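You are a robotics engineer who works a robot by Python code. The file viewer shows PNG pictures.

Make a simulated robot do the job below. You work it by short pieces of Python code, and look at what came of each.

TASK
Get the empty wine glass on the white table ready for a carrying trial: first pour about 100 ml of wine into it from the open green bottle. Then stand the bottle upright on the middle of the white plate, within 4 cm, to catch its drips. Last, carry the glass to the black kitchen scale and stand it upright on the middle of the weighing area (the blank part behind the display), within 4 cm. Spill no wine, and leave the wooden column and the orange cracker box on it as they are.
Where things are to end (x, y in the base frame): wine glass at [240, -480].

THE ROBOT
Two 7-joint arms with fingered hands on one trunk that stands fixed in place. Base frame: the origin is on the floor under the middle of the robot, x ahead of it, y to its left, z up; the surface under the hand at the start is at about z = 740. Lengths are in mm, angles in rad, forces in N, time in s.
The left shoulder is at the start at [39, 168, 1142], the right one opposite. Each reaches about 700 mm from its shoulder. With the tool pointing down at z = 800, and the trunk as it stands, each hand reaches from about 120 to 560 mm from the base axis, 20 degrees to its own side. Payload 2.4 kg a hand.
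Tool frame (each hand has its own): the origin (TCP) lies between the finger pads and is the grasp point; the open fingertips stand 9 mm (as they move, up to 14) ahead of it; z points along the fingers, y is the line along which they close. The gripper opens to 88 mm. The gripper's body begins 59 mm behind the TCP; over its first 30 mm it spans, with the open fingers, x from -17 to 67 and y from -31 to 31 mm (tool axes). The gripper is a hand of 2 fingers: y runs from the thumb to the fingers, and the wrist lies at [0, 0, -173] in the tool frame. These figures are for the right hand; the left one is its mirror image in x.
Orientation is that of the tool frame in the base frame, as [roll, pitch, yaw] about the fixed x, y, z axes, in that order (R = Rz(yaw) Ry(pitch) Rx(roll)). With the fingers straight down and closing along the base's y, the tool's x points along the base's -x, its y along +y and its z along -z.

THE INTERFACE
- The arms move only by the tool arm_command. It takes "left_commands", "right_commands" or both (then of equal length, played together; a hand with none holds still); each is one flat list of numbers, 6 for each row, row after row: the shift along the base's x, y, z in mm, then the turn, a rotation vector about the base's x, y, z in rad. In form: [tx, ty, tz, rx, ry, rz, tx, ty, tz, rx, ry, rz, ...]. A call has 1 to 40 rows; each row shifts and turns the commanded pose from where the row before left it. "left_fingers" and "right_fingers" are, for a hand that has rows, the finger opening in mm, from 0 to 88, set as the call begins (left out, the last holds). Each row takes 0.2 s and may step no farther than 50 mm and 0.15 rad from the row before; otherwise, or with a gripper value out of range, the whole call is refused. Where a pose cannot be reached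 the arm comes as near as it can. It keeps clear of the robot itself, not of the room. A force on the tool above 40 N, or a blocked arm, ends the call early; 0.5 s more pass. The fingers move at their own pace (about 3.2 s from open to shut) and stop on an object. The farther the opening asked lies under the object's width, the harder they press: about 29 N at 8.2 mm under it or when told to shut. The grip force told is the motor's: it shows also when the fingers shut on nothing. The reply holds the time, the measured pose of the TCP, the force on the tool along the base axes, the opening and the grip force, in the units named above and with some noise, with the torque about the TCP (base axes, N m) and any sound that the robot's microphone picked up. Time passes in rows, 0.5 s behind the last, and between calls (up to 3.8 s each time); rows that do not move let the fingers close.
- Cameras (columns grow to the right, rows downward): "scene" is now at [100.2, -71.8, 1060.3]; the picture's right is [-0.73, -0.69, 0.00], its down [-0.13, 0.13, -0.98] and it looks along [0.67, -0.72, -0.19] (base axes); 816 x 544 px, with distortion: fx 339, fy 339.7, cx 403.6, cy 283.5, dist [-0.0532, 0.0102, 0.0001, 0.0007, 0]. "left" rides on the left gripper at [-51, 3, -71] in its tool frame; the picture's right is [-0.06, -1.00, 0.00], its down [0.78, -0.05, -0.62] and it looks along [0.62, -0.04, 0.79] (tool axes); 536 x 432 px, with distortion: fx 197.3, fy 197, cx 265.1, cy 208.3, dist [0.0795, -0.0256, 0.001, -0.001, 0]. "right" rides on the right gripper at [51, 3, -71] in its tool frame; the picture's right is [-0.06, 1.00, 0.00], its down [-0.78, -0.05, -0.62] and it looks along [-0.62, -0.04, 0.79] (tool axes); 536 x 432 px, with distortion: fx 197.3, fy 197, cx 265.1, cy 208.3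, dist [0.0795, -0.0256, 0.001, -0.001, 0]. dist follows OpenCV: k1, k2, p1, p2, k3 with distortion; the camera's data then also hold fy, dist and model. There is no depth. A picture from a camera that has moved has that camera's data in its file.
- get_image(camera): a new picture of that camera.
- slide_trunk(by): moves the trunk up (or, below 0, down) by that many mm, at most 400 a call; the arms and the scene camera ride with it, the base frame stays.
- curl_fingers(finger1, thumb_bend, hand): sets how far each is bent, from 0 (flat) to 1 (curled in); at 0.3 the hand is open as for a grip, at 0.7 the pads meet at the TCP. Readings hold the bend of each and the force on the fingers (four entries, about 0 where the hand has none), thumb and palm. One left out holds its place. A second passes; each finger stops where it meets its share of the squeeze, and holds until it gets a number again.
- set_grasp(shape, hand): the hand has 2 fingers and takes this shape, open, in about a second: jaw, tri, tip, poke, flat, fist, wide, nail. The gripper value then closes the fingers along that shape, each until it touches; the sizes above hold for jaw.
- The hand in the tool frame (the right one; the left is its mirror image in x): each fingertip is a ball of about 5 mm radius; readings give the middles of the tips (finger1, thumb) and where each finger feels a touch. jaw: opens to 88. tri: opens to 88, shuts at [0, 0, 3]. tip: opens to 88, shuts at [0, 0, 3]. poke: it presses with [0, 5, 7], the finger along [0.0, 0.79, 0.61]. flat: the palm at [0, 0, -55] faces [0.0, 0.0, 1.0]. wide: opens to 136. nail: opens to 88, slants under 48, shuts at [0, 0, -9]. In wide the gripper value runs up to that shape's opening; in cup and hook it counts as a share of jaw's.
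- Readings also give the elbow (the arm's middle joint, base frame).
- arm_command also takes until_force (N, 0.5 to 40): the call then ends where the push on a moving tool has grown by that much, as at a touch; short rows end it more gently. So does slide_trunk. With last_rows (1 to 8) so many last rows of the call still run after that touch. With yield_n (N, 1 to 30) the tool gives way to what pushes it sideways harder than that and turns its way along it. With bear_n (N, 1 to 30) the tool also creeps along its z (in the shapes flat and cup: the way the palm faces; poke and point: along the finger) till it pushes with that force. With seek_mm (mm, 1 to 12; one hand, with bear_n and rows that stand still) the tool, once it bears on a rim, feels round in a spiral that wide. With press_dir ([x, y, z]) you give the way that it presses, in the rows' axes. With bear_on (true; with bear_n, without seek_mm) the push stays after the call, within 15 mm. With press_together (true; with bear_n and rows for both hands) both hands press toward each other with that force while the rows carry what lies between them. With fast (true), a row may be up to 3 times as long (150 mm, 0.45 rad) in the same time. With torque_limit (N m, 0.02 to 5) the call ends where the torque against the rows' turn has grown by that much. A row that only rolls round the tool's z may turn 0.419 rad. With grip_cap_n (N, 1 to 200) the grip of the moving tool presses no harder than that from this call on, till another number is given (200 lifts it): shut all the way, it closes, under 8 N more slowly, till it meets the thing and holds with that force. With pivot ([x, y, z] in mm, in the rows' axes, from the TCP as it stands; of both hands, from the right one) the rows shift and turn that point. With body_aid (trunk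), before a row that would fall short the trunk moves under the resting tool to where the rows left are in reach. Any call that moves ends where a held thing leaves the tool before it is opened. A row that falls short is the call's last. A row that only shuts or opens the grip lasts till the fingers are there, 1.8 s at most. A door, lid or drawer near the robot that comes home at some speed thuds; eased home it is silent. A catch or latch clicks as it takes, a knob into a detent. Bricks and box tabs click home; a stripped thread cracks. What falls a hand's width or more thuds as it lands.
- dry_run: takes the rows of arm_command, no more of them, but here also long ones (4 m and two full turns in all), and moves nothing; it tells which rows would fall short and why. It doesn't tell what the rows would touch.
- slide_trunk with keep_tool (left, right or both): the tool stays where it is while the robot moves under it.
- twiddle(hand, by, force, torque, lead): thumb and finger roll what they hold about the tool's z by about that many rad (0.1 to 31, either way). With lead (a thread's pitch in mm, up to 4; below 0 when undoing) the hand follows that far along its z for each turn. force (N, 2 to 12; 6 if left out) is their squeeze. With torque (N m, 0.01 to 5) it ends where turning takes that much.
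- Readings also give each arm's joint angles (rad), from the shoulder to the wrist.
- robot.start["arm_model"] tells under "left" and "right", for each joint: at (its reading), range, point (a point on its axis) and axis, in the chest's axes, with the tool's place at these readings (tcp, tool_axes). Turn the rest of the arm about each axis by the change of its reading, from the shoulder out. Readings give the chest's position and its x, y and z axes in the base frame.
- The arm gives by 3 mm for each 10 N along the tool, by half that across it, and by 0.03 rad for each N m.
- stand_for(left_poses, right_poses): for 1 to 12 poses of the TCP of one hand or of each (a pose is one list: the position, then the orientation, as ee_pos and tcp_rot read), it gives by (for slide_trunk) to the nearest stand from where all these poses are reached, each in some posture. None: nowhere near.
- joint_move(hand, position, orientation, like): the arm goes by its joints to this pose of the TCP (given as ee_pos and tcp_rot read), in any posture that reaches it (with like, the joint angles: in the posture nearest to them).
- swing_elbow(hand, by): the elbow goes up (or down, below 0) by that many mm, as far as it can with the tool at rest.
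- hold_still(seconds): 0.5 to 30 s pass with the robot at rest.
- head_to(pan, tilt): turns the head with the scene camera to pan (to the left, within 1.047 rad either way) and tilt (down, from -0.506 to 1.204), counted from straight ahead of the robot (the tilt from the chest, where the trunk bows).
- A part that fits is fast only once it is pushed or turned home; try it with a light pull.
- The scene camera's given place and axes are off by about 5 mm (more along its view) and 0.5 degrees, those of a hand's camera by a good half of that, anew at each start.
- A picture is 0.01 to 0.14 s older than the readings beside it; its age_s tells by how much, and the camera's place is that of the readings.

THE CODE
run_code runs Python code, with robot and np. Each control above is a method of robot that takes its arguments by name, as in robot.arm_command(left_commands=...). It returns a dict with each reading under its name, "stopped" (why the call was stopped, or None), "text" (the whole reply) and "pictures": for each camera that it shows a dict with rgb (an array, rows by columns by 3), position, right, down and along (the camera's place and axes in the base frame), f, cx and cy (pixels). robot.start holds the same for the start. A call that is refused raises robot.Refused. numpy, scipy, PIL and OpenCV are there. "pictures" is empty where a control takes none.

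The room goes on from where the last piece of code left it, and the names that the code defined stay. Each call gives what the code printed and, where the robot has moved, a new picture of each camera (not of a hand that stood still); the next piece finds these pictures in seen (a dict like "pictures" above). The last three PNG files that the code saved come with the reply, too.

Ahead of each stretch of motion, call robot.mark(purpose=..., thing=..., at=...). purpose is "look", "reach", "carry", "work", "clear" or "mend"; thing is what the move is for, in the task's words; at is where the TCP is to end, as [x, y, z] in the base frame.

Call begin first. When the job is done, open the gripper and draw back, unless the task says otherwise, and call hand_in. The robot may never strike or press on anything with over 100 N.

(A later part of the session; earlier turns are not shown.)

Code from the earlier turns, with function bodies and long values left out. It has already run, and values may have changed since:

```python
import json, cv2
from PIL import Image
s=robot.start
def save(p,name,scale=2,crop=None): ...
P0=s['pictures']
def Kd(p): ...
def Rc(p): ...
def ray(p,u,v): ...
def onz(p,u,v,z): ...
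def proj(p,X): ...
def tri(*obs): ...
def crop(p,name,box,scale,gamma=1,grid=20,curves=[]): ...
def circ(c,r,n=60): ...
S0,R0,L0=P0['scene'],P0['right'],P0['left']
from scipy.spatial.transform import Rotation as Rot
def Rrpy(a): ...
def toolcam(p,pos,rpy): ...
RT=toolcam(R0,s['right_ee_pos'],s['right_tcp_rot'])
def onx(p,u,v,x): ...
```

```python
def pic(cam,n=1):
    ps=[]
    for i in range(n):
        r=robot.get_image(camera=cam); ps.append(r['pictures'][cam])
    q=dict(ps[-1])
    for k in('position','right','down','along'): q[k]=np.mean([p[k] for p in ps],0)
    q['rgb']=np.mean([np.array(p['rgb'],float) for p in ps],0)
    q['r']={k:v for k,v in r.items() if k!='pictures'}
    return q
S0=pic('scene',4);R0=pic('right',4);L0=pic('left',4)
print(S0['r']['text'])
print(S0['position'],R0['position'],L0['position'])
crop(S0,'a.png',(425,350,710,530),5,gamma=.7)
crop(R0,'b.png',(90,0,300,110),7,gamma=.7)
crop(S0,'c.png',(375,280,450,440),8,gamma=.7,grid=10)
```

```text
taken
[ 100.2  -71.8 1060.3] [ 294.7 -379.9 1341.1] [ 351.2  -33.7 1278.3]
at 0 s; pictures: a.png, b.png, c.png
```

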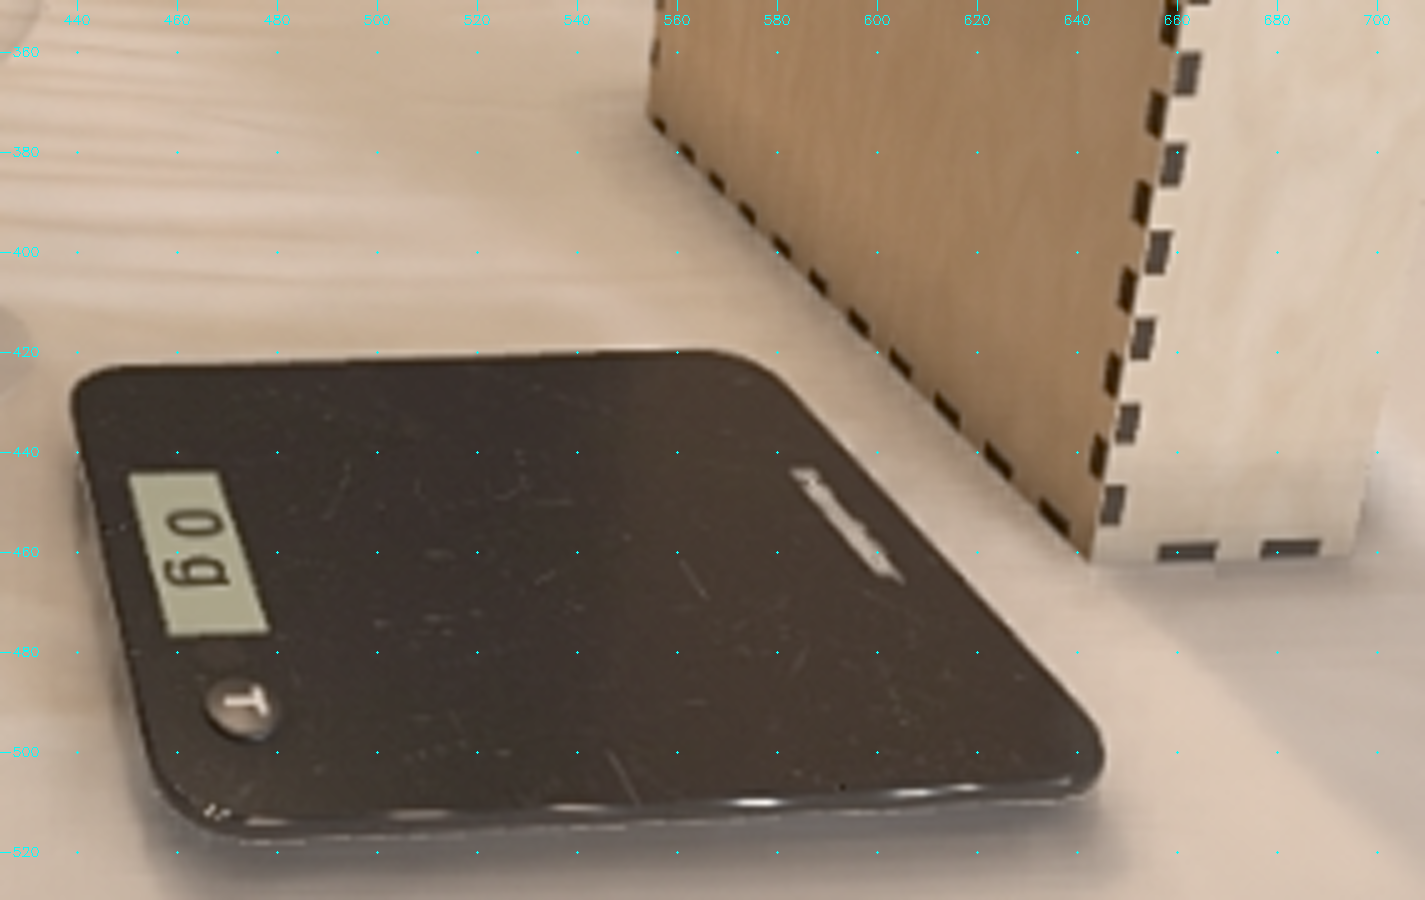

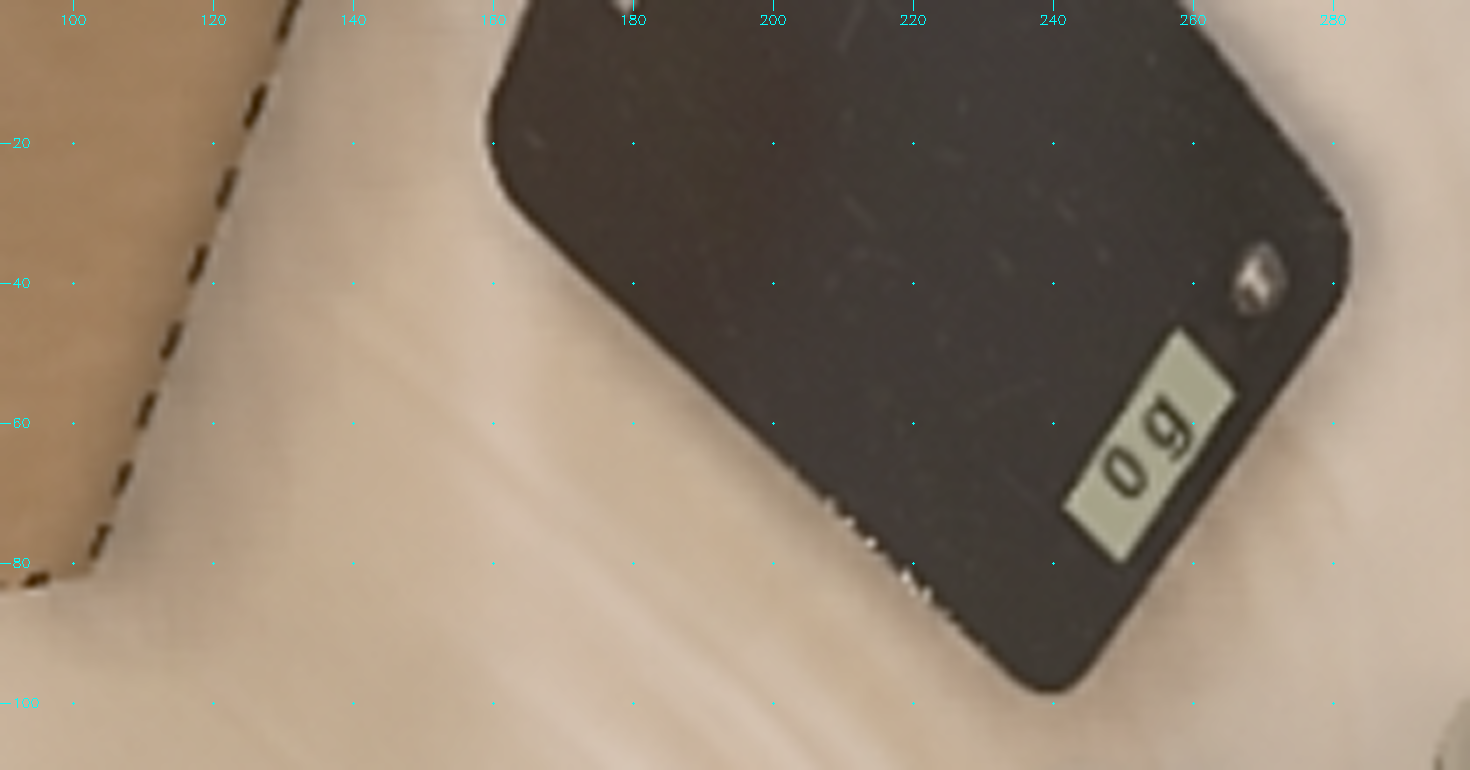

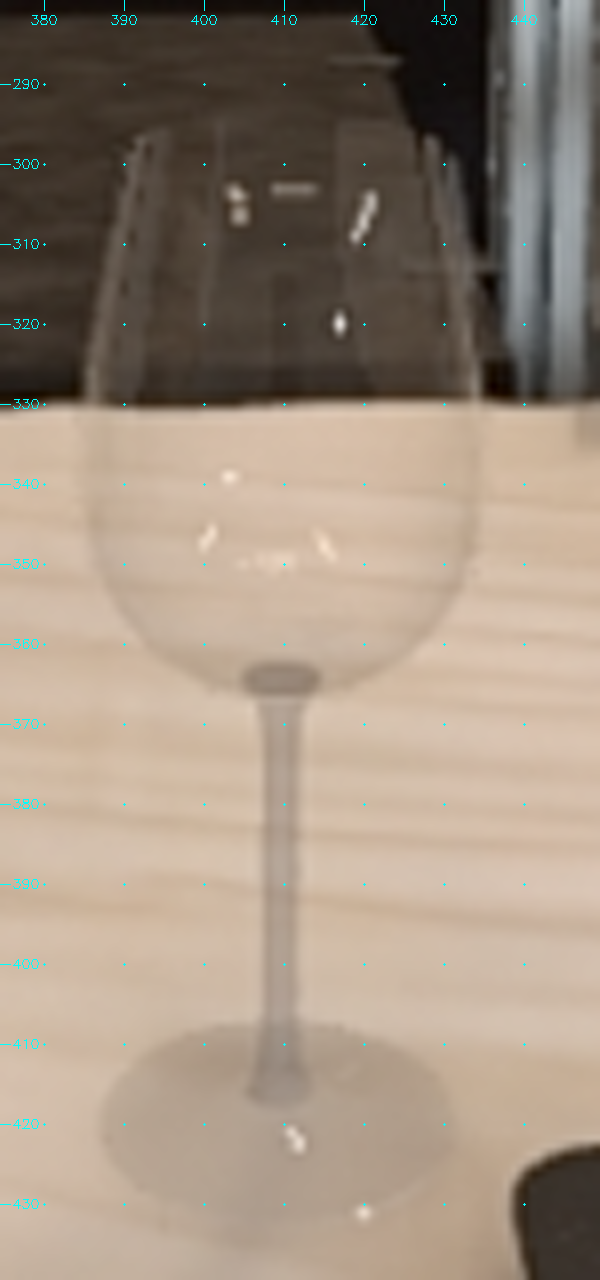

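```python
from scipy.optimize import least_squares
def px(x0,y0,sc): return lambda u,v:(x0+u/sc-.5,y0+v/sc-.5)
fs,fr,fl=px(425,350,5),px(90,0,7),px(330,0,5)
VIEWS={'S0':('scene',S0),'R0':('right',R0),'L0':('left',L0)}
OBS={
'A':[('S0',fs(128,473)),('R0',fr(1119,564)),('L0',fl(626,311))],
'B':[('S0',fs(218,471)),('R0',fr(1062,508)),('L0',fl(641,367))],
'C':[('S0',fs(270,633)),('R0',fr(1179,326)),('L0',fl(478,480))],
'D':[('S0',fs(168,637)),('R0',fr(1238,394)),('L0',fl(457,432))],
'd1':[('S0',fs(658,124)),('R0',fr(99,541))],
'd4':[('S0',fs(748,213)),('R0',fr(172,340))],
'd7':[('S0',fs(857,321)),('R0',fr(255,105)),('L0',fl(932,654))],
'd11':[('S0',fs(1053,516)),('L0',fl(686,780))],
'mouth':[('S0',(313.8,243.3)),('R0',(339,152))],
'ring':[('S0',(314.7,262.3)),('R0',(335.6,147.6))],
'stemtop':[('S0',(409.5,364.3)),('R0',(241.5,133.6))],
'cap':[('S0',(137.2,393.8)),('R0',(332.8,223.5))],
}
Rr=Rrpy(s['right_tcp_rot']);pr=np.array(s['right_ee_pos']);Rl=Rrpy(s['left_tcp_rot']);pl=np.array(s['left_ee_pos'])
KNOWN=[('S0',(468.3,41.1),pr+Rr@[0,-49.3,3.2],1.5),('S0',(410.6,2.3),pr+Rr@[0,49.3,3.2],1.5),
 ('R0',(158.5,208),pr+Rr@[0,-49.3,3.2],3),('R0',(371.5,196),pr+Rr@[0,49.3,3.2],3),
 ('L0',(147.5,185.5),pl+Rl@[0,49.3,3.2],3),('L0',(375,198.5),pl+Rl@[0,-49.3,3.2],3)]
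CN=['scene','right','left']
def corr(p,c):
    q=dict(p);R=Rc(p);q['position']=np.array(p['position'])+R@c[:3];R2=R@Rot.from_rotvec(c[3:6]).as_matrix()
    q['right'],q['down'],q['along']=R2.T;return q
def BA(extra=None):
    names=list(OBS)
    X0=np.concatenate([tri(*[(VIEWS[v][1],*uv) for v,uv in OBS[n]])[0] for n in names])
    def f(x):
        C={c:x[6*i:6*i+6] for i,c in enumerate(CN)};V={k:corr(p,C[c]) for k,(c,p) in VIEWS.items()}
        X=dict(zip(names,x[18:].reshape(-1,3)));r=[]
        for n in names:
            for v,uv in OBS[n]: r+=list((proj(V[v],X[n])[0]-uv)/.6)
        for v,uv,P,sg in KNOWN: r+=list((proj(V[v],P)[0]-uv)/sg)
        r+=list(C['scene']/[4,4,6,.007,.007,.007])+list(C['right']/[2.5,2.5,3.5,.005,.005,.005])+list(C['left']/[2.5,2.5,3.5,.005,.005,.005])
        r+=[(X[a][2]-X['A'][2])/.3 for a in 'BCD']+[(X[a][2]-X['d1'][2])/.5 for a in('d4','d7','d11')]+[(X['cap'][2]-X['d1'][2]-7)/3]
        r+=list((X['mouth']-X['ring'])[:2]/.5)
        if extra: r+=extra(X,V)
        return np.array(r)
    o=least_squares(f,np.r_[np.zeros(18),X0],x_scale=np.r_[[1,1,1,.002,.002,.002]*3,np.ones(len(X0))])
    cov=np.linalg.inv(o.jac.T@o.jac);sd=np.sqrt(np.diag(cov))
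    C={c:o.x[6*i:6*i+6] for i,c in enumerate(CN)};X=dict(zip(names,o.x[18:].reshape(-1,3)))
    print('cost',o.cost,len(o.fun)-len(o.x));
    for c in C: print(c,C[c].round(4))
    for i,n in enumerate(names): print(n,X[n].round(1),sd[18+3*i:21+3*i].round(1))
    return C,X,o
np.set_printoptions(suppress=True,linewidth=170)
C,X,o=BA(); print(o.fun.round(1))
```

```text
cost 7.006881393498897 43
scene [-5.5372 -1.4394  4.8407  0.007  -0.0019 -0.0005]
right [ 2.422  -1.8469 -3.4835  0.0023  0.001  -0.0006]
left [ 1.8267  0.2236  2.3665 -0.0008 -0.0019 -0.0035]
A [ 346.5 -418.3  759.3] [1.8 2.4 3.8]
B [ 329.  -436.2  759.3] [1.8 2.5 3.9]
C [ 285.6 -392.4  759.2] [1.7 2.2 3.9]
D [ 302.9 -374.2  759.3] [1.7 2.1 3.9]
d1 [ 326.2 -771.1  746.9] [2.4 5.4 4.4]
d4 [ 274.  -717.   746.8] [2.3 4.8 4.4]
d7 [ 222.2 -663.8  746.8] [2.2 4.3 4.4]
d11 [ 152.5 -589.7  747. ] [2.3 4.2 4.4]
mouth [ 423.1 -267.2 1038.2] [1.4 1.2 1.9]
ring [ 423.1 -267.2 1018.1] [1.4 1.2 2. ]
stemtop [ 445.8 -443.9  839.4] [2.3 2.5 3.5]
cap [ 844.  -138.2  753.4] [6.6 2.9 4.6]
[-0.1  0.3 -0.1  0.4  0.1  0.3 -0.3  0.  -0.3 -0.4  0.  -0.  -0.1 -0.3 -0.4  0.  -0.6  0.1 -0.2  0.  -0.1 -0.3  0.2  0.1  0.3  0.2  0.   0.3 -0.3 -0.4  0.  -0.4 -0.1
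 -0.6 -0.1 -0.2 -0.4 -0.1  0.2  0.6  0.5 -0.6  0.3  0.2  0.3  0.5  0.1 -0.   0.1 -0.1  0.4  0.1  0.4  0.4  0.1 -0.   0.2  0.  -0.4  0.1 -0.3 -0.5  0.3 -0.6  0.  -0.2
  0.2  0.1  0.3 -0.1 -1.4 -0.4  0.8  1.  -0.3 -0.1  1.  -0.7 -1.   0.5  0.2 -0.1  0.7  0.1  0.7 -0.2 -0.4 -0.7  0.  -0.  -0.  -0.1 -0.1  0.2 -0.2 -0.1  0. ]
at 0 s; pictures: none, as the robot has not moved
```

```python
C,X,o=BA(lambda X,V:[(X['d1'][2]-3-740)/3])
S=corr(S0,C['scene']);RR=corr(R0,C['right']);LL=corr(L0,C['left'])
def sil(p,u,v,c):
    o,r=ray(p,u,v);t=((np.array(c[:2])-o[:2])@r[:2])/(r[:2]@r[:2]);P=o+t*r
    d=P[:2]-c[:2];return round(float(np.sign(r[1]*d[0]-r[0]*d[1])*np.linalg.norm(d)),1),round(float(P[2]),1)
B=X['mouth'];G=X['stemtop']
fb=px(260,230,4.5)
for a in [(184,62),(305,62),(197,400),(316,400),(116,585),(415,560),(133,850),(426,850),(158,1180),(436,1160)]: print('bottle',sil(S,*fb(*a),B))
fg=px(375,280,8)
for a in [(138,138),(448,140),(110,240),(467,240),(86,370),(483,370),(84,450),(483,450),(90,540),(476,540),(110,610),(452,610),(160,665),(402,665),(241,680),(320,680),(263,880),(298,880),(99,1125),(456,1125)]: print('glass',sil(S,*fg(*a),G))
zt=X['d1'][2]-3
print('bottle base front',onz(S,*fb(285,1248),zt),np.linalg.norm((onz(S,*fb(285,1248),zt)-B)[:2]))
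print('column',[onz(S,*a,zt).round() for a in [(554,374),(642.5,462),(695,460.5)]], sil(S,698,74,onz(S,642.5,462,zt)))
crop(S,'a.png',(120,390,310,520),7,gamma=1.2)
crop(S,'b.png',(260,230,460,520),4.5,gamma=.6,curves=[circ([B[0],B[1],zt],38),circ([B[0],B[1],zt+170],38),circ(B,14.5),circ([G[0],G[1],zt+2],37),circ([G[0],G[1],946],29)])
crop(RR,'c.png',(200,80,380,210),7,curves=[circ([B[0],B[1],zt],38),circ([B[0],B[1],zt+170],38),circ(B,14.5),circ([G[0],G[1],zt+2],37),circ([G[0],G[1],946],29)])
```

```text
cost 7.2751143129180855 44
scene [-5.556  -0.9284  3.7748  0.006  -0.0019 -0.0003]
right [ 2.4475 -1.8027 -3.6919  0.0021  0.0004 -0.0011]
left [ 1.8028  0.1804  2.401  -0.0008 -0.0025 -0.0045]
A [ 346.7 -419.   757.1] [1.8 2.2 2.5]
B [ 329.1 -436.9  757.1] [1.8 2.3 2.5]
C [ 285.5 -393.   757.1] [1.7 2.1 2.5]
D [ 302.9 -374.7  757.1] [1.7 2.  2.5]
d1 [ 326.4 -773.6  744.2] [2.4 4.1 2.5]
d4 [ 273.9 -719.2  744.2] [2.3 3.8 2.5]
d7 [ 221.9 -665.7  744.2] [2.1 3.4 2.5]
d11 [ 151.8 -591.5  744.4] [2.1 3.4 2.5]
mouth [ 423.4 -267.1 1037.5] [1.3 1.2 1.6]
ring [ 423.5 -267.1 1017.3] [1.3 1.2 1.7]
stemtop [ 446.4 -444.5  837.6] [2.2 2.3 2.5]
cap [ 846.6 -137.5  751.1] [5.6 2.7 3.3]
bottle (-13.9, 1037.9)
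bottle (13.9, 1037.4)
bottle (-15.1, 956.4)
bottle (13.4, 954.3)
bottle (-36.8, 912.0)
bottle (36.4, 911.4)
bottle (-37.6, 840.7)
bottle (36.8, 829.6)
bottle (-38.3, 742.3)
bottle (36.4, 732.6)
glass (-27.9, 947.5)
glass (31.1, 947.5)
glass (-33.4, 927.7)
glass (35.0, 928.2)
glass (-38.2, 902.0)
glass (38.5, 902.5)
glass (-38.7, 885.8)
glass (38.9, 886.5)
glass (-37.7, 867.4)
glass (37.8, 868.0)
glass (-33.9, 852.7)
glass (33.4, 853.2)
glass (-24.2, 840.7)
glass (23.8, 841.2)
glass (-8.1, 837.3)
glass (7.6, 837.4)
glass (-3.6, 794.1)
glass (3.5, 794.2)
glass (-37.2, 740.3)
glass (36.2, 741.3)
bottle base front [ 397.85002267 -244.41256221  741.23593666] 34.15495106765983
column [array([ 333., -779.,  741.]), array([ 141., -582.,  741.]), array([  86., -633.,  741.])] (0.8, 1224.9)
at 0 s; pictures: a.png, b.png, c.png
```

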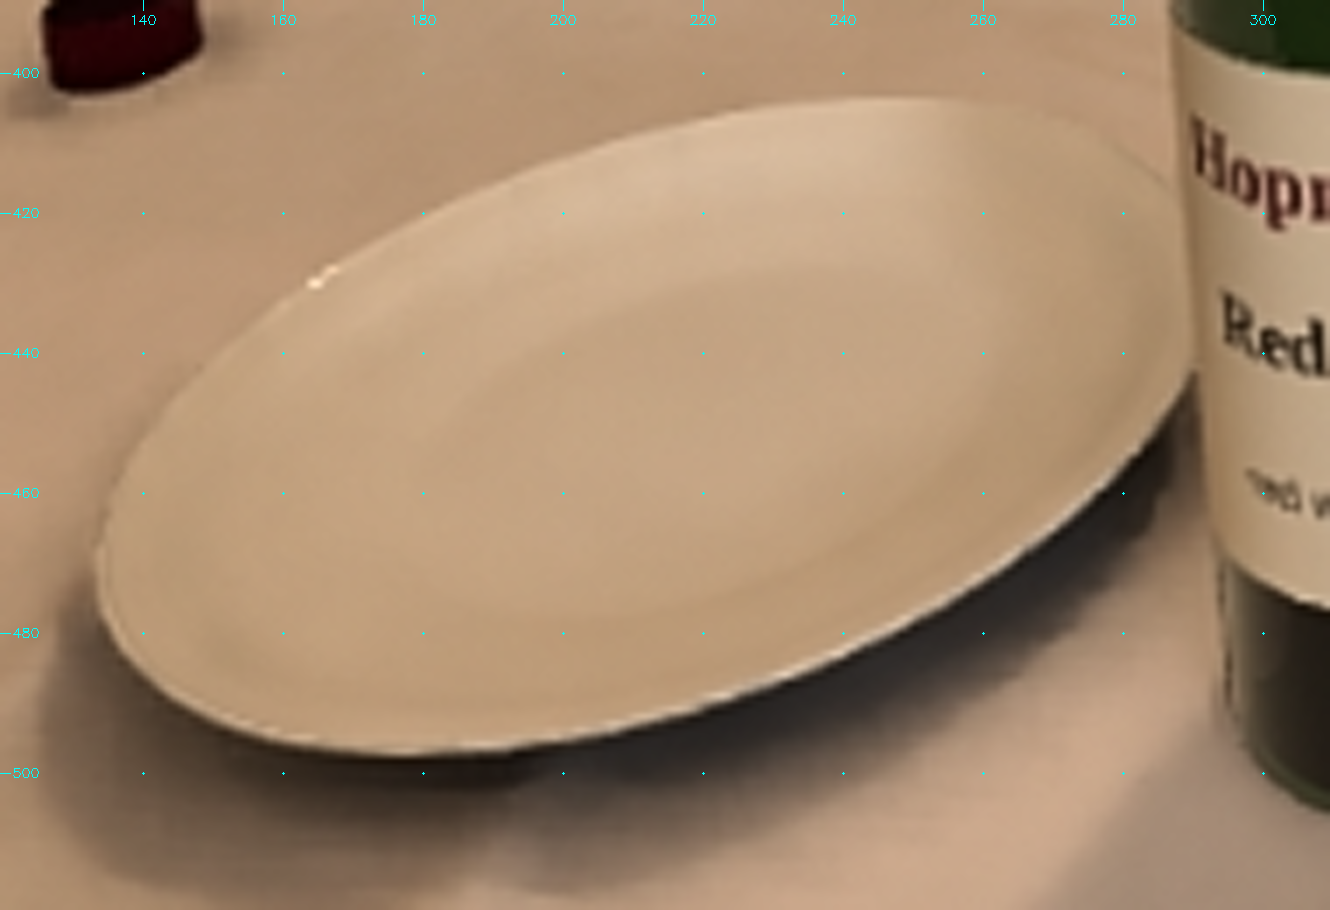

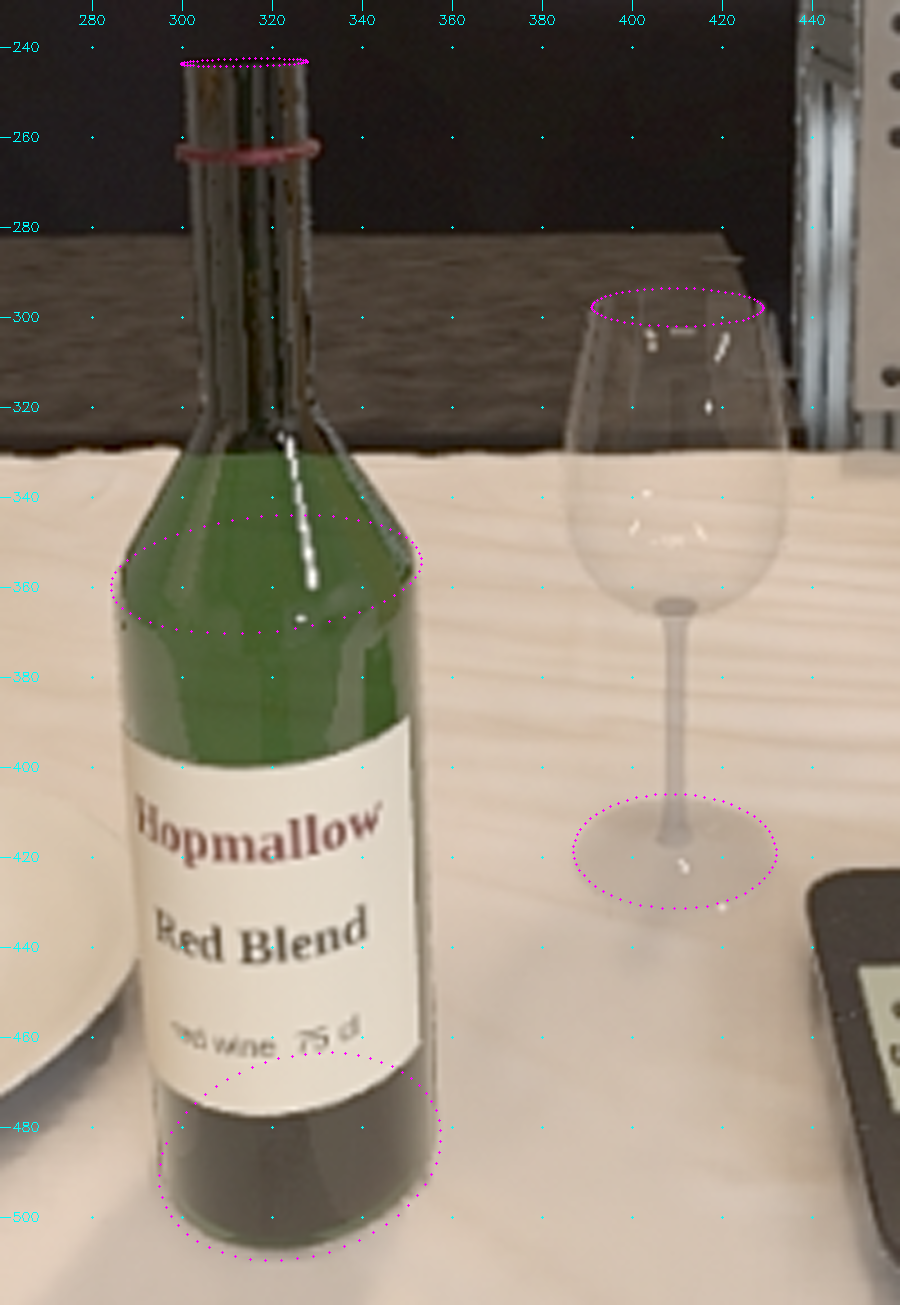

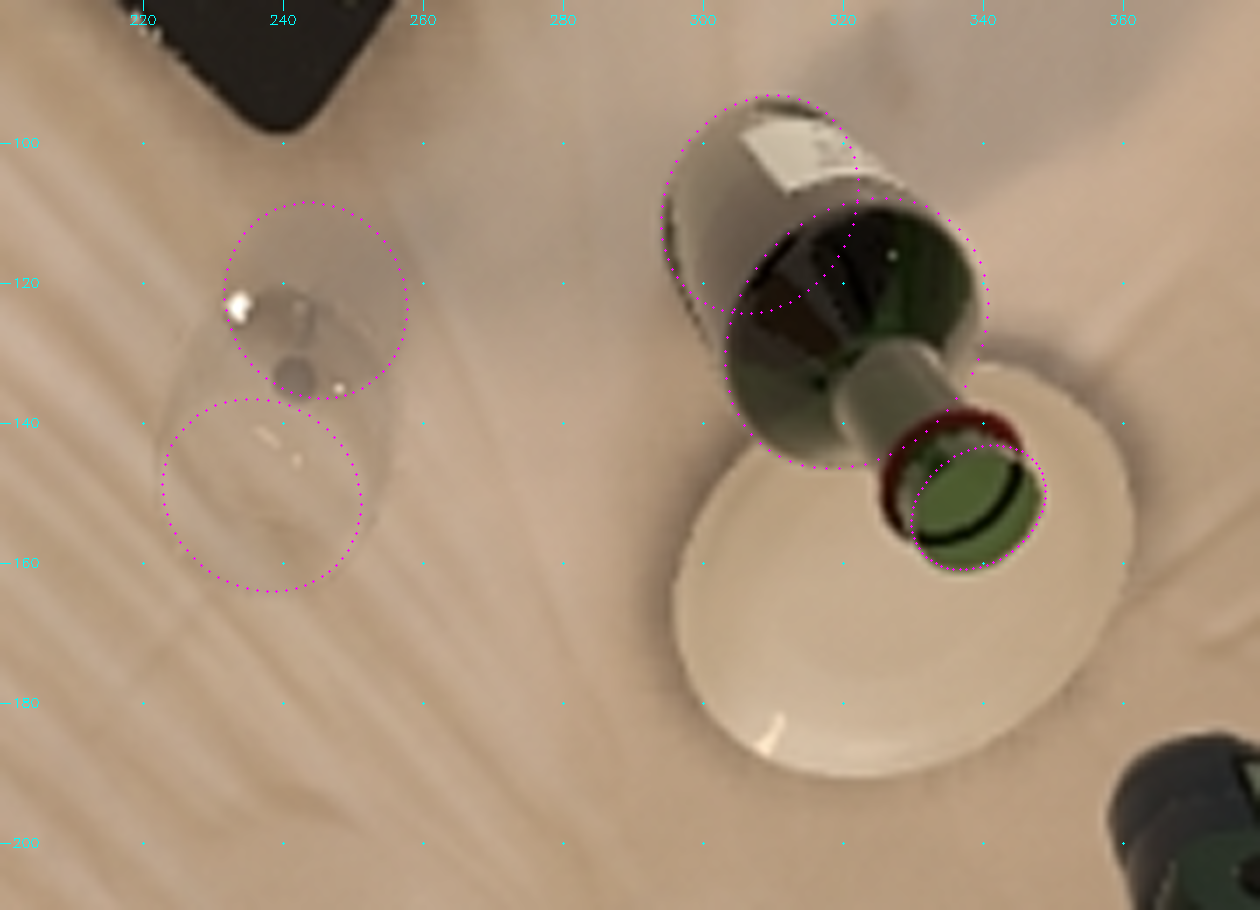

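```python
fp=px(120,390,7);fq=px(200,80,7)
ps_=[fp(*a) for a in [(96,575),(150,685),(250,740),(420,757),(700,708),(900,632),(1100,485),(1190,375),(900,97),(700,118),(500,185),(320,280),(150,440),(1100,143)]]
pr_=[fq(*a) for a in [(673,600),(700,500),(720,715),(860,778),(1000,742),(1100,640),(1136,520),(1100,420),(1000,364)]]
def f(x): return [np.linalg.norm(onz(S,*a,x[2])[:2]-x[:2])-x[3] for a in ps_]+[np.linalg.norm(onz(RR,*a,x[2])[:2]-x[:2])-x[3] for a in pr_]
o=least_squares(f,[585,-195,760,100]);PL=o.x;print('plate',PL.round(1),np.round(o.fun,1))
# scale outline
sc=[onz(S,*fs(*a),757) for a in [(130,367),(700,350),(780,377),(1090,715),(1040,783),(280,822),(155,745),(74,420)]];print(np.round(sc)[:,:2])
# glass volume vs level
gz=np.array([836,838,841,846,853,860,868,886,902,928,947]);gr=np.array([0,12,20,27,32.5,35.6,37.5,38.8,38.3,34.2,30])
zz=np.arange(836,947,.25)
for wall,bot in((1.2,2),(2,3)):
    ri=np.clip(np.interp(zz-bot*np.clip((860-zz)/24,0,1),gz,gr)-wall,0,None);V=np.cumsum(np.pi*ri**2*.25)/1000
    print(wall,[(v,round(float(np.interp(v,V,zz)),1)) for v in(20,50,80,90,100,110,120)],V[-1])
# bottle retained volume vs tilt
bh=np.array([0,171,215,297.]);br=np.array([37,37,14,14.])
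def keep(th,wall=3,head=0):
    h=np.arange(6,297,.5);r=np.interp(h,bh,br)-wall;t=np.radians(th)
    # height above axis (perp) of the surface
    y=-(14-wall)+head+(297-h)/np.tan(t);u=np.clip(y/r,-1,1)
    return float(np.sum(r*r*(np.pi/2+np.arcsin(u)+u*np.sqrt(1-u*u)))*.5/1000)
print([(t,round(keep(t))) for t in range(70,98,2)])
print('label top/bottom',sil(S,*fb(122,720),B),sil(S,*fb(158,1085),B))
AM=s['arm_model'];CH_R=np.array(s['chest axes']).T;CH_P=np.array(s['chest position'])
def fk(h,q,chp=None,chR=None):
    m=AM[h];chp=CH_P if chp is None else chp;chR=CH_R if chR is None else chR
    R=np.eye(3);t=np.zeros(3);pts=[]
    for i in range(7):
        p=np.array(m['point'][i]);a=np.array(m['axis'][i]);a=a/np.linalg.norm(a)
        pts.append(R@p+t)
        Ri=Rot.from_rotvec(a*(q[i]-m['at'][i])).as_matrix();t=R@(p-Ri@p)+t;R=R@Ri
    T=R@np.array(m['tcp'])+t;Rt=R@np.array(m['tool_axes']).T
    return chR@T+chp,chR@Rt,np.array(pts)@chR.T+chp
for h in('left','right'):
    T,Rt,pts=fk(h,s[h+'_joint angles']);print(h,T.round(1),'\n',pts.round(),np.linalg.norm(np.diff(pts[[1,3,5]],axis=0),axis=1))
```

```text
plate [ 578.9 -195.5  759.9  100.2] [-0.7 -0.1  1.   0.8  0.2  1.  -1.4 -0.8  1.7  2.7 -0.2 -1.3 -2.2 -2.9  0.8  2.8 -3.3  0.5  2.8 -0.4 -0.3 -0.1 -0.5]
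[[ 377. -461.]
 [ 250. -590.]
 [ 226. -591.]
 [ 130. -496.]
 [ 135. -466.]
 [ 254. -346.]
 [ 286. -345.]
 [ 373. -428.]]
1.2 [(20, 851.3), (50, 860.4), (80, 868.0), (90, 870.4), (100, 872.8), (110, 875.2), (120, 877.5)] 383.9103255950781
2 [(20, 852.4), (50, 861.7), (80, 869.5), (90, 872.0), (100, 874.5), (110, 876.9), (120, 879.3)] 364.408774739077
[(70, 696), (72, 693), (74, 685), (76, 670), (78, 645), (80, 606), (82, 544), (84, 463), (86, 374), (88, 283), (90, 196), (92, 117), (94, 51), (96, 15)]
label top/bottom (-37.7, 876.5) (-36.2, 771.2)
left [ 296.6  -36.9 1208. ] 
 [[  39.  103. 1142.]
 [  39.  167. 1142.]
 [ 112.  180. 1175.]
 [ 281.  185. 1264.]
 [ 303.  117. 1309.]
 [ 296.  -37. 1381.]
 [ 296.  -37. 1326.]] [271.7487781  251.14281677]
right [ 341.4 -380.7 1271.2] 
 [[  39. -104. 1142.]
 [  39. -168. 1142.]
 [  56. -227. 1195.]
 [ 123. -352. 1323.]
 [ 188. -377. 1372.]
 [ 341. -381. 1444.]
 [ 341. -381. 1389.]] [271.83380145 251.15154347]
at 0 s; pictures: none, as the robot has not moved
```

```python
from scipy.spatial.transform import Slerp
from scipy.interpolate import CubicSpline, PchipInterpolator
def side(psi,roll=0,pitch=0):
    # camera-down side grasp; psi heading deg, roll about tool z (deg, + = top tips to the right), pitch down deg
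    p=np.radians(psi);z=np.array([np.cos(p),np.sin(p),0]);x=np.array([0,0,-1.]);y=np.cross(z,x)
    return np.c_[x,y,z]@Rot.from_euler('y',pitch,degrees=True).as_matrix()@Rot.from_euler('z',roll,degrees=True).as_matrix()
def rpy(R): return Rot.from_matrix(R).as_euler('xyz').tolist()
def rows_of(poses,p0,R0_):
    out=[]
    for p,R in poses:
        out+=list(np.array(p)-p0)+list(Rot.from_matrix(R@R0_.T).as_rotvec());p0=np.array(p,float);R0_=R
    return [float(a) for a in out]
print(side(0,90).round(2), side(0,0,20).round(2))
poses=[([345,-267,875],side(0)),([430,-267,861],side(0)),([440,-267,900],side(0)),([570,-305,975],side(-40,92)),([586,-196,900],side(0)),([586,-196,867],side(0))]
for k in (1,2,4,6):
    d=robot.dry_run(right_commands=rows_of(poses[:k],pr,Rr));print(k,d)
```

```text
[[ 0.  0.  1.]
 [ 1.  0.  0.]
 [-0.  1.  0.]] [[-0.34  0.    0.94]
 [ 0.    1.    0.  ]
 [-0.94  0.   -0.34]]
1 {'stopped': None, 'text': 'right hand would fall short: row 1 (row 1: joint 3, 4, 5 at its end (1 is at the shoulder); short by 109.0 mm and 0.401 rad; another posture of the arm reaches the last pose; with body_aid the robot looks for a place from which the rows are in reach)\nright fingertips at the last pose, as now bent (base frame): [[347.0, -217.0, 876.0], [346.0, -315.0, 876.0]]', 'right hand would fall short': 'row 1 (row 1: joint 3, 4, 5 at its end (1 is at the shoulder); short by 109.0 mm and 0.401 rad; another posture of the arm reaches the last pose; with body_aid the robot looks for a place from which the rows are in reach)', 'right fingertips at the last pose, as now bent (base frame)': [[347.0, -217.0, 876.0], [346.0, -315.0, 876.0]], 'pictures': {}}
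2 {'stopped': None, 'text': 'right hand would fall short: row 1, 2 (row 1: joint 3, 4, 5 at its end (1 is at the shoulder); short by 109.0 mm and 0.401 rad; another posture of the arm reaches the last pose; with body_aid the robot looks for a place from which the rows are in reach)\nright fingertips at the last pose, as now bent (base frame): [[432.0, -217.0, 862.0], [431.0, -315.0, 862.0]]', 'right hand would fall short': 'row 1, 2 (row 1: joint 3, 4, 5 at its end (1 is at the shoulder); short by 109.0 mm and 0.401 rad; another posture of the arm reaches the last pose; with body_aid the robot looks for a place from which the rows are in reach)', 'right fingertips at the last pose, as now bent (base frame)': [[432.0, -217.0, 862.0], [431.0, -315.0, 862.0]], 'pictures': {}}
4 {'stopped': None, 'text': 'right hand would fall short: row 1, 2, 3, 4 (row 1: joint 3, 4, 5 at its end (1 is at the shoulder); short by 109.0 mm and 0.401 rad; another posture of the arm reaches the last pose; with body_aid the robot looks for a place from which the rows are in reach)\nright fingertips at the last pose, as now bent (base frame): [[570.0, -308.0, 1024.0], [572.0, -305.0, 927.0]]', 'right hand would fall short': 'row 1, 2, 3, 4 (row 1: joint 3, 4, 5 at its end (1 is at the shoulder); short by 109.0 mm and 0.401 rad; another posture of the arm reaches the last pose; with body_aid the robot looks for a place from which the rows are in reach)', 'right fingertips at the last pose, as now bent (base frame)': [[570.0, -308.0, 1024.0], [572.0, -305.0, 927.0]], 'pictures': {}}
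6 {'stopped': None, 'text': 'right hand would fall short: row 1, 2, 3, 4, 5, 6 (row 1: joint 3, 4, 5 at its end (1 is at the shoulder); short by 109.0 mm and 0.401 rad; another posture of the arm reaches the last pose; with body_aid the robot looks for a place from which the rows are in reach)\nright fingertips at the last pose, as now bent (base frame): [[588.0, -146.0, 868.0], [587.0, -244.0, 868.0]]', 'right hand would fall short': 'row 1, 2, 3, 4, 5, 6 (row 1: joint 3, 4, 5 at its end (1 is at the shoulder); short by 109.0 mm and 0.401 rad; another posture of the arm reaches the last pose; with body_aid the robot looks for a place from which the rows are in reach)', 'right fingertips at the last pose, as now bent (base frame)': [[588.0, -146.0, 868.0], [587.0, -244.0, 868.0]], 'pictures': {}}
at 0 s; pictures: scene
```

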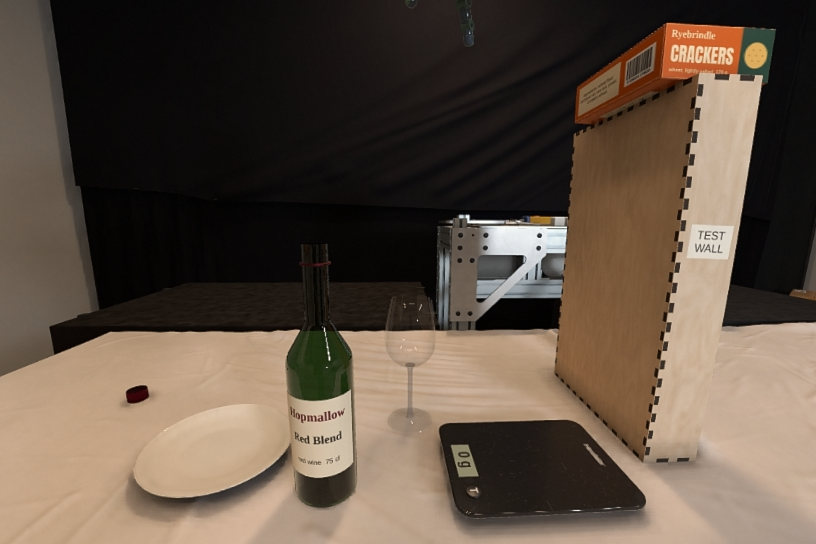

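```python
CH_P=np.array(s['chest position'])+[4.5,-.5,-1]
LIM=np.array(AM['right']['range']);q0=np.array(s['right_joint angles'])
def swivel(pts):
    sh,e,w=pts[1],pts[3],pts[5];n=(w-sh)/np.linalg.norm(w-sh)
    dn=np.array([0,0,-1.]);dn=dn-n*(dn@n);dn/=np.linalg.norm(dn);out=np.cross(dn,n)
    return np.degrees(np.arctan2((e-sh)@out,(e-sh)@dn))
def ik(p,R,sw,qi,lim=False):
    def f(q):
        T,Rt,pts=fk('right',q)
        return np.r_[(T-p)/100,Rot.from_matrix(Rt@R.T).as_rotvec(),((swivel(pts)-sw+180)%360-180)/200]
    o=least_squares(f,qi);return o.x,o.cost
print('start',q0,swivel(fk('right',q0)[2]))
KEY=[('pre',[345,-267,875],0,0),('grasp',[430,-267,861],0,0),('mid',[520,-290,940],-20,45),('pour',[570,-305,975],-40,92),('plate',[586,-196,867],0,0),('glass',[452,-448,880],-35,0),('scale',[244,-486,896],-50,0)]
for base in(0,):
  for sw in(30,60,90,120):
    print('swivel',sw)
    q=np.array([0,.6,-.5,1.6,0,-.6,0])
    for n,p,psi,ro in KEY:
        q,c=ik(np.array(p,float),side(psi,ro+base),sw,q);print('  ',n,q.round(2),fk('right',q)[2][3].round(),'%.0e'%c, 'LIM' if((q<LIM[:,0])|(q>LIM[:,1])).any() else '')
```

```text
start [ 2.897  0.803 -2.555  1.051 -0.965  2.012  1.543] 106.24668227827205
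swivel 30
   pre [-0.47  0.13  0.3   2.08 -1.37  0.19  0.06] [ -72. -213.  899.] 2e-26 
   grasp [-0.17  0.32  0.09  1.81 -1.66  0.01  0.42] [   7. -255.  886.] 1e-25 
   mid [ 0.25  0.42 -0.17  1.74 -3.89  0.62  3.48] [ 113. -275.  901.] 2e-17 LIM
   pour [ 0.61  0.35 -0.36  1.43 -4.05  1.02  4.44] [ 197. -254.  934.] 1e-22 LIM
   plate [ 0.48  0.3  -0.38  1.19 -4.62  0.24  3.47] [ 170. -240.  911.] 2e-27 LIM
   glass [ 0.07  0.41  0.23  1.52 -4.21  0.39  3.03] [  68. -282.  895.] 2e-21 LIM
   scale [-0.39  0.02  0.76  2.04 -3.86  0.25  2.61] [ -60. -193.  891.] 4e-31 LIM
swivel 60
   pre [-0.54  0.56  0.03  2.08 -1.66 -0.29  0.58] [ -67. -314.  939.] 7e-27 
   grasp [-0.13  0.71 -0.28  1.81 -1.42 -0.41  0.48] [  26. -339.  930.] 5e-22 
   mid [ 0.43  0.77 -0.63  1.74 -0.74 -0.91  0.77] [ 135. -346.  956.] 8e-27 
   pour [ 0.83  0.62 -0.88  1.43 -0.64 -1.27  1.57] [ 215. -310.  984.] 3e-29 
   plate [ 0.67  0.53 -0.9   1.2  -1.22 -0.53  0.51] [ 193. -287.  947.] 4e-30 
   glass [ 0.06  0.75 -0.16  1.52 -1.01 -0.71  0.25] [  66. -351.  940.] 4e-22 
   scale [-0.65  0.36  0.51  2.04 -1.09 -0.63  0.14] [-103. -278.  939.] 1e-26 
swivel 90
   pre [-0.45  0.99 -0.34  2.08 -1.44 -0.76  0.6 ] [ -12. -390.  993.] 2e-18 
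   grasp [ 0.21  1.04 -0.89  1.81 -1.25 -0.82  0.66] [  81. -392.  990.] 2e-28 
   mid [ 0.94  0.98 -1.38  1.74 -0.61 -1.17  1.15] [ 177. -379. 1033.] 2e-30 
   pour [ 1.23  0.74 -1.54  1.43 -0.32 -1.43  1.9 ] [ 242. -331. 1053.] 4e-29 
   plate [ 0.98  0.63 -1.52  1.2  -0.97 -0.8   0.73] [ 228. -306.  997.] 1e-17 
   glass [ 0.31  1.07 -0.76  1.52 -0.84 -1.01  0.55] [  96. -397. 1002.] 8e-28 
   scale [-0.85  0.76  0.32  2.04 -1.04 -1.04  0.44] [ -93. -361. 1005.] 1e-25 
swivel 120
   pre [ 0.36  1.3  -1.38  2.08 -1.26 -1.21  0.73] [  76. -422. 1048.] 9e-27 
   grasp [ 1.04  1.1  -1.97  1.81 -1.05 -1.21  0.86] [ 156. -399. 1050.] 7e-30 
   mid [ 1.57  0.88 -2.26  1.74 -0.4  -1.37  1.52] [ 229. -365. 1109.] 5e-30 
   pour [ 1.64  0.64 -2.21  1.43  0.03 -1.48  2.25] [ 273. -313. 1122.] 1e-29 
   plate [ 1.31  0.56 -2.15  1.2  -0.7  -1.03  0.99] [ 266. -292. 1047.] 1e-29 
   glass [ 1.08  1.16 -1.85  1.52 -0.6  -1.26  0.85] [ 150. -407. 1064.] 2e-29 
   scale [ 2.11  1.96 -2.98  2.04 -0.89 -1.42  0.71] [ -34. -420. 1072.] 3e-30 LIM
at 0 s; pictures: none, as the robot has not moved
```

```python
ZT=741.
def armpts(q):
    T,R,pts=fk('right',q);out=[]
    for a,b,r in((pts[1],pts[3],55),(pts[3],pts[5],50),(pts[5],T-R[:,2]*90,45)):
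        out+=[(a+(b-a)*t,r) for t in np.linspace(0,1,7)]
    for l,r in(([0,49,3],7),([0,-49,3],7),([0,38,-33],8),([0,-38,-33],8),([0,0,-80],32),([50,0,-76],22)): out.append((T+R@l,r))
    return out
cu=np.array([333-141,-779+582.]);cl=np.linalg.norm(cu);cu/=cl;cv_=np.array([cu[1],-cu[0]])
def dcol(p):
    d=p[:2]-[141,-582];a,b=d@cu,d@cv_
    def box(lo,hi): x=np.array([a,b,p[2]]);return np.linalg.norm(np.maximum(0,np.maximum(np.array(lo)-x,x-np.array(hi))))
    return min(box([0,0,741],[cl,76,1226]),box([0,-35,1226],[cl,110,1290]))
def dcyl(p,c,r,z0,z1): return np.hypot(max(0,np.linalg.norm(p[:2]-c[:2])-r),max(0,p[2]-z1,z0-p[2]))
def clear(q,Bp=None,Gp=None):
    Bp=B if Bp is None else np.array(Bp);Gp=G if Gp is None else np.array(Gp)
    A=armpts(q)
    return np.array([min(min(dcyl(p,Bp,37,741,930),dcyl(p,Bp,15,741,1044))-r for p,r in A),min(dcyl(p,Gp,39,741,950)-r for p,r in A),min(dcol(p)-r for p,r in A),min(p[2]-r-758 for p,r in A),min(dcyl(p,np.array([310,-38.]),60,1195,1430)-r for p,r in A)]).round()
for tgt,psi,pit,sw in(([345,-267,880],0,0,60),([345,-267,880],0,0,85),([300,-290,930],0,10,65),([270,-300,900],0,20,65)):
    q1,c=ik(np.array(tgt,float),side(psi,0,pit),sw,np.array([-.5,.6,0,2.,-1.5,-.4,.6]));print(tgt,sw,q1.round(2))
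    for t in np.linspace(0,1,11):
        q=q0+(q1-q0)*t;T,R,pts=fk('right',q);n=(np.array(tgt)-pr);n/=np.linalg.norm(n)
        print('  ',T.round(),R[:,2].round(2),'dev',np.linalg.norm(np.cross(T-pr,n)).round(),'elbow',pts[3].round(),clear(q))
```

```text
[345, -267, 880] 60 [-0.55  0.57  0.04  2.1  -1.6  -0.29  0.53]
   [ 346. -381. 1270.] [ 0. -0. -1.] dev 0.0 elbow [ 127. -353. 1322.] [232. 316. 156. 328. 186.]
   [ 428. -318. 1191.] [ 0.02 -0.01 -1.  ] dev 91.0 elbow [ 185. -344. 1293.] [136. 235. 159. 328. 175.]
   [ 475. -239. 1100.] [ 0.04  0.11 -0.99] dev 157.0 elbow [ 231. -336. 1244.] [ 72. 193. 175. 328. 148.]
   [ 486. -152. 1017.] [ 0.05  0.32 -0.95] dev 205.0 elbow [ 258. -330. 1183.] [ 33. 207. 195. 242. 121.]
   [472. -73. 960.] [ 0.05  0.57 -0.82] dev 244.0 elbow [ 265. -324. 1114.] [ 22. 182. 222. 181. 117.]
   [453. -15. 932.] [ 0.1   0.79 -0.61] dev 278.0 elbow [ 248. -320. 1046.] [ 13. 159. 229. 152. 142.]
   [441.   7. 923.] [ 0.25  0.9  -0.35] dev 291.0 elbow [ 210. -317.  985.] [ 38. 167. 219. 125. 177.]
   [438. -14. 917.] [ 0.49  0.86 -0.14] dev 269.0 elbow [ 153. -315.  940.] [ 38. 191. 212.  99. 188.]
   [431. -76. 903.] [ 0.75  0.66 -0.02] dev 208.0 elbow [  83. -314.  915.] [ 56. 203. 219.  76. 188.]
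   [ 402. -167.  884.] [0.94 0.35 0.  ] dev 113.0 elbow [   6. -314.  914.] [ 12. 189. 245.  55. 188.]
   [ 345. -267.  880.] [ 1.  0. -0.] dev 0.0 elbow [ -67. -315.  940.] [ 46. 116. 253.  50. 188.]
[345, -267, 880] 85 [-0.5   0.93 -0.24  2.1  -1.44 -0.68  0.57]
   [ 346. -381. 1270.] [ 0. -0. -1.] dev 0.0 elbow [ 127. -353. 1322.] [232. 316. 156. 328. 186.]
   [ 429. -329. 1183.] [ 0.04  0.03 -1.  ] dev 87.0 elbow [ 181. -352. 1287.] [130. 224. 151. 328. 178.]
   [ 477. -264. 1089.] [ 0.09  0.17 -0.98] dev 146.0 elbow [ 219. -352. 1238.] [ 53. 166. 157. 316. 169.]
   [ 493. -194. 1005.] [ 0.12  0.37 -0.92] dev 181.0 elbow [ 240. -353. 1179.] [ -3. 165. 168. 228. 157.]
   [ 488. -133.  943.] [ 0.18  0.58 -0.8 ] dev 205.0 elbow [ 240. -355. 1118.] [ -7. 152. 187. 163. 162.]
   [473. -90. 905.] [ 0.28  0.74 -0.62] dev 218.0 elbow [ 222. -357. 1061.] [-24. 130. 184. 125. 182.]
   [459. -76. 884.] [ 0.44  0.79 -0.42] dev 217.0 elbow [ 187. -361. 1013.] [ -9. 136. 171.  93. 188.]
   [444. -93. 873.] [ 0.64  0.72 -0.25] dev 192.0 elbow [ 139. -365.  979.] [ 16. 160. 162.  66. 188.]
   [ 423. -138.  867.] [ 0.83  0.54 -0.14] dev 144.0 elbow [  83. -370.  963.] [ 28. 182. 165.  49. 188.]
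   [ 391. -200.  867.] [ 0.96  0.28 -0.07] dev 76.0 elbow [  27. -376.  965.] [ -7. 156. 181.  43. 188.]
   [ 345. -267.  880.] [ 1.  0. -0.] dev 0.0 elbow [ -25. -381.  986.] [ 46. 116. 205.  50. 188.]
[300, -290, 930] 65 [-0.8   0.47  0.41  2.43  0.16 -0.25 -1.11]
   [ 346. -381. 1270.] [ 0. -0. -1.] dev 0.0 elbow [ 127. -353. 1322.] [232. 316. 156. 328. 186.]
   [ 421. -274. 1188.] [-0.04  0.16 -0.99] dev 120.0 elbow [ 190. -342. 1291.] [132. 239. 162. 328. 146.]
   [ 437. -157. 1109.] [-0.17  0.42 -0.89] dev 211.0 elbow [ 238. -332. 1238.] [ 96. 254. 182. 324.  93.]
   [ 411.  -52. 1063.] [-0.32  0.69 -0.65] dev 283.0 elbow [ 265. -323. 1170.] [ 85. 228. 206. 277.  71.]
   [ 377.   17. 1060.] [-0.38  0.89 -0.27] dev 338.0 elbow [ 267. -316. 1095.] [ 36. 177. 238. 254.  75.]
   [ 364.   40. 1079.] [-0.26  0.96  0.15] dev 362.0 elbow [ 242. -311. 1022.] [ 42. 162. 235. 209.  85.]
   [ 377.   17. 1092.] [0.04 0.89 0.46] dev 344.0 elbow [ 192. -307.  960.] [ 66. 188. 225. 147.  90.]
   [ 397.  -44. 1074.] [0.42 0.72 0.56] dev 288.0 elbow [ 121. -305.  919.] [ 64. 209. 223. 106. 102.]
   [ 399. -127. 1027.] [0.76 0.48 0.44] dev 204.0 elbow [  39. -304.  905.] [ 68. 206. 242.  92. 145.]
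   [ 365. -213.  971.] [0.96 0.23 0.16] dev 105.0 elbow [ -46. -303.  922.] [ 21. 152. 260. 109. 188.]
   [ 300. -290.  930.] [ 0.98  0.   -0.17] dev 0.0 elbow [-121. -302.  970.] [ 79. 132. 242. 114. 188.]
[270, -300, 900] 65 [-0.84  0.34  0.52  2.43 -2.41  0.4   1.44]
   [ 346. -381. 1270.] [ 0. -0. -1.] dev 0.0 elbow [ 127. -353. 1322.] [232. 316. 156. 328. 186.]
   [ 423. -313. 1189.] [-0.03 -0.1  -0.99] dev 107.0 elbow [ 192. -339. 1292.] [130. 237. 165. 328. 164.]
   [ 464. -228. 1092.] [-0.02 -0.07 -1.  ] dev 191.0 elbow [ 242. -326. 1239.] [ 64. 194. 189. 322. 120.]
   [ 464. -137. 1006.] [-0.    0.1  -0.99] dev 254.0 elbow [ 271. -314. 1169.] [ 56. 228. 217. 234.  79.]
   [440. -52. 950.] [-0.    0.37 -0.93] dev 303.0 elbow [ 274. -304. 1090.] [ 42. 176. 253. 172.  75.]
   [413.   5. 929.] [ 0.04  0.65 -0.76] dev 338.0 elbow [ 247. -295. 1013.] [ 52. 164. 251. 146.  97.]
   [402.  19. 926.] [ 0.19  0.83 -0.53] dev 346.0 elbow [ 193. -289.  948.] [ 74. 199. 243. 135. 132.]
   [401. -19. 920.] [ 0.45  0.83 -0.35] dev 310.0 elbow [ 117. -284.  906.] [ 68. 217. 244.  93. 175.]
   [ 388. -102.  900.] [ 0.72  0.63 -0.28] dev 230.0 elbow [  28. -279.  893.] [ 66. 208. 268.  80. 188.]
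   [ 342. -206.  885.] [ 0.9   0.32 -0.31] dev 118.0 elbow [ -63. -276.  915.] [ 26. 169. 268.  83. 188.]
   [ 270. -300.  900.] [ 0.94  0.   -0.34] dev 0.0 elbow [-142. -271.  970.] [107. 152. 234.  99. 188.]
at 0 s; pictures: none, as the robot has not moved
```

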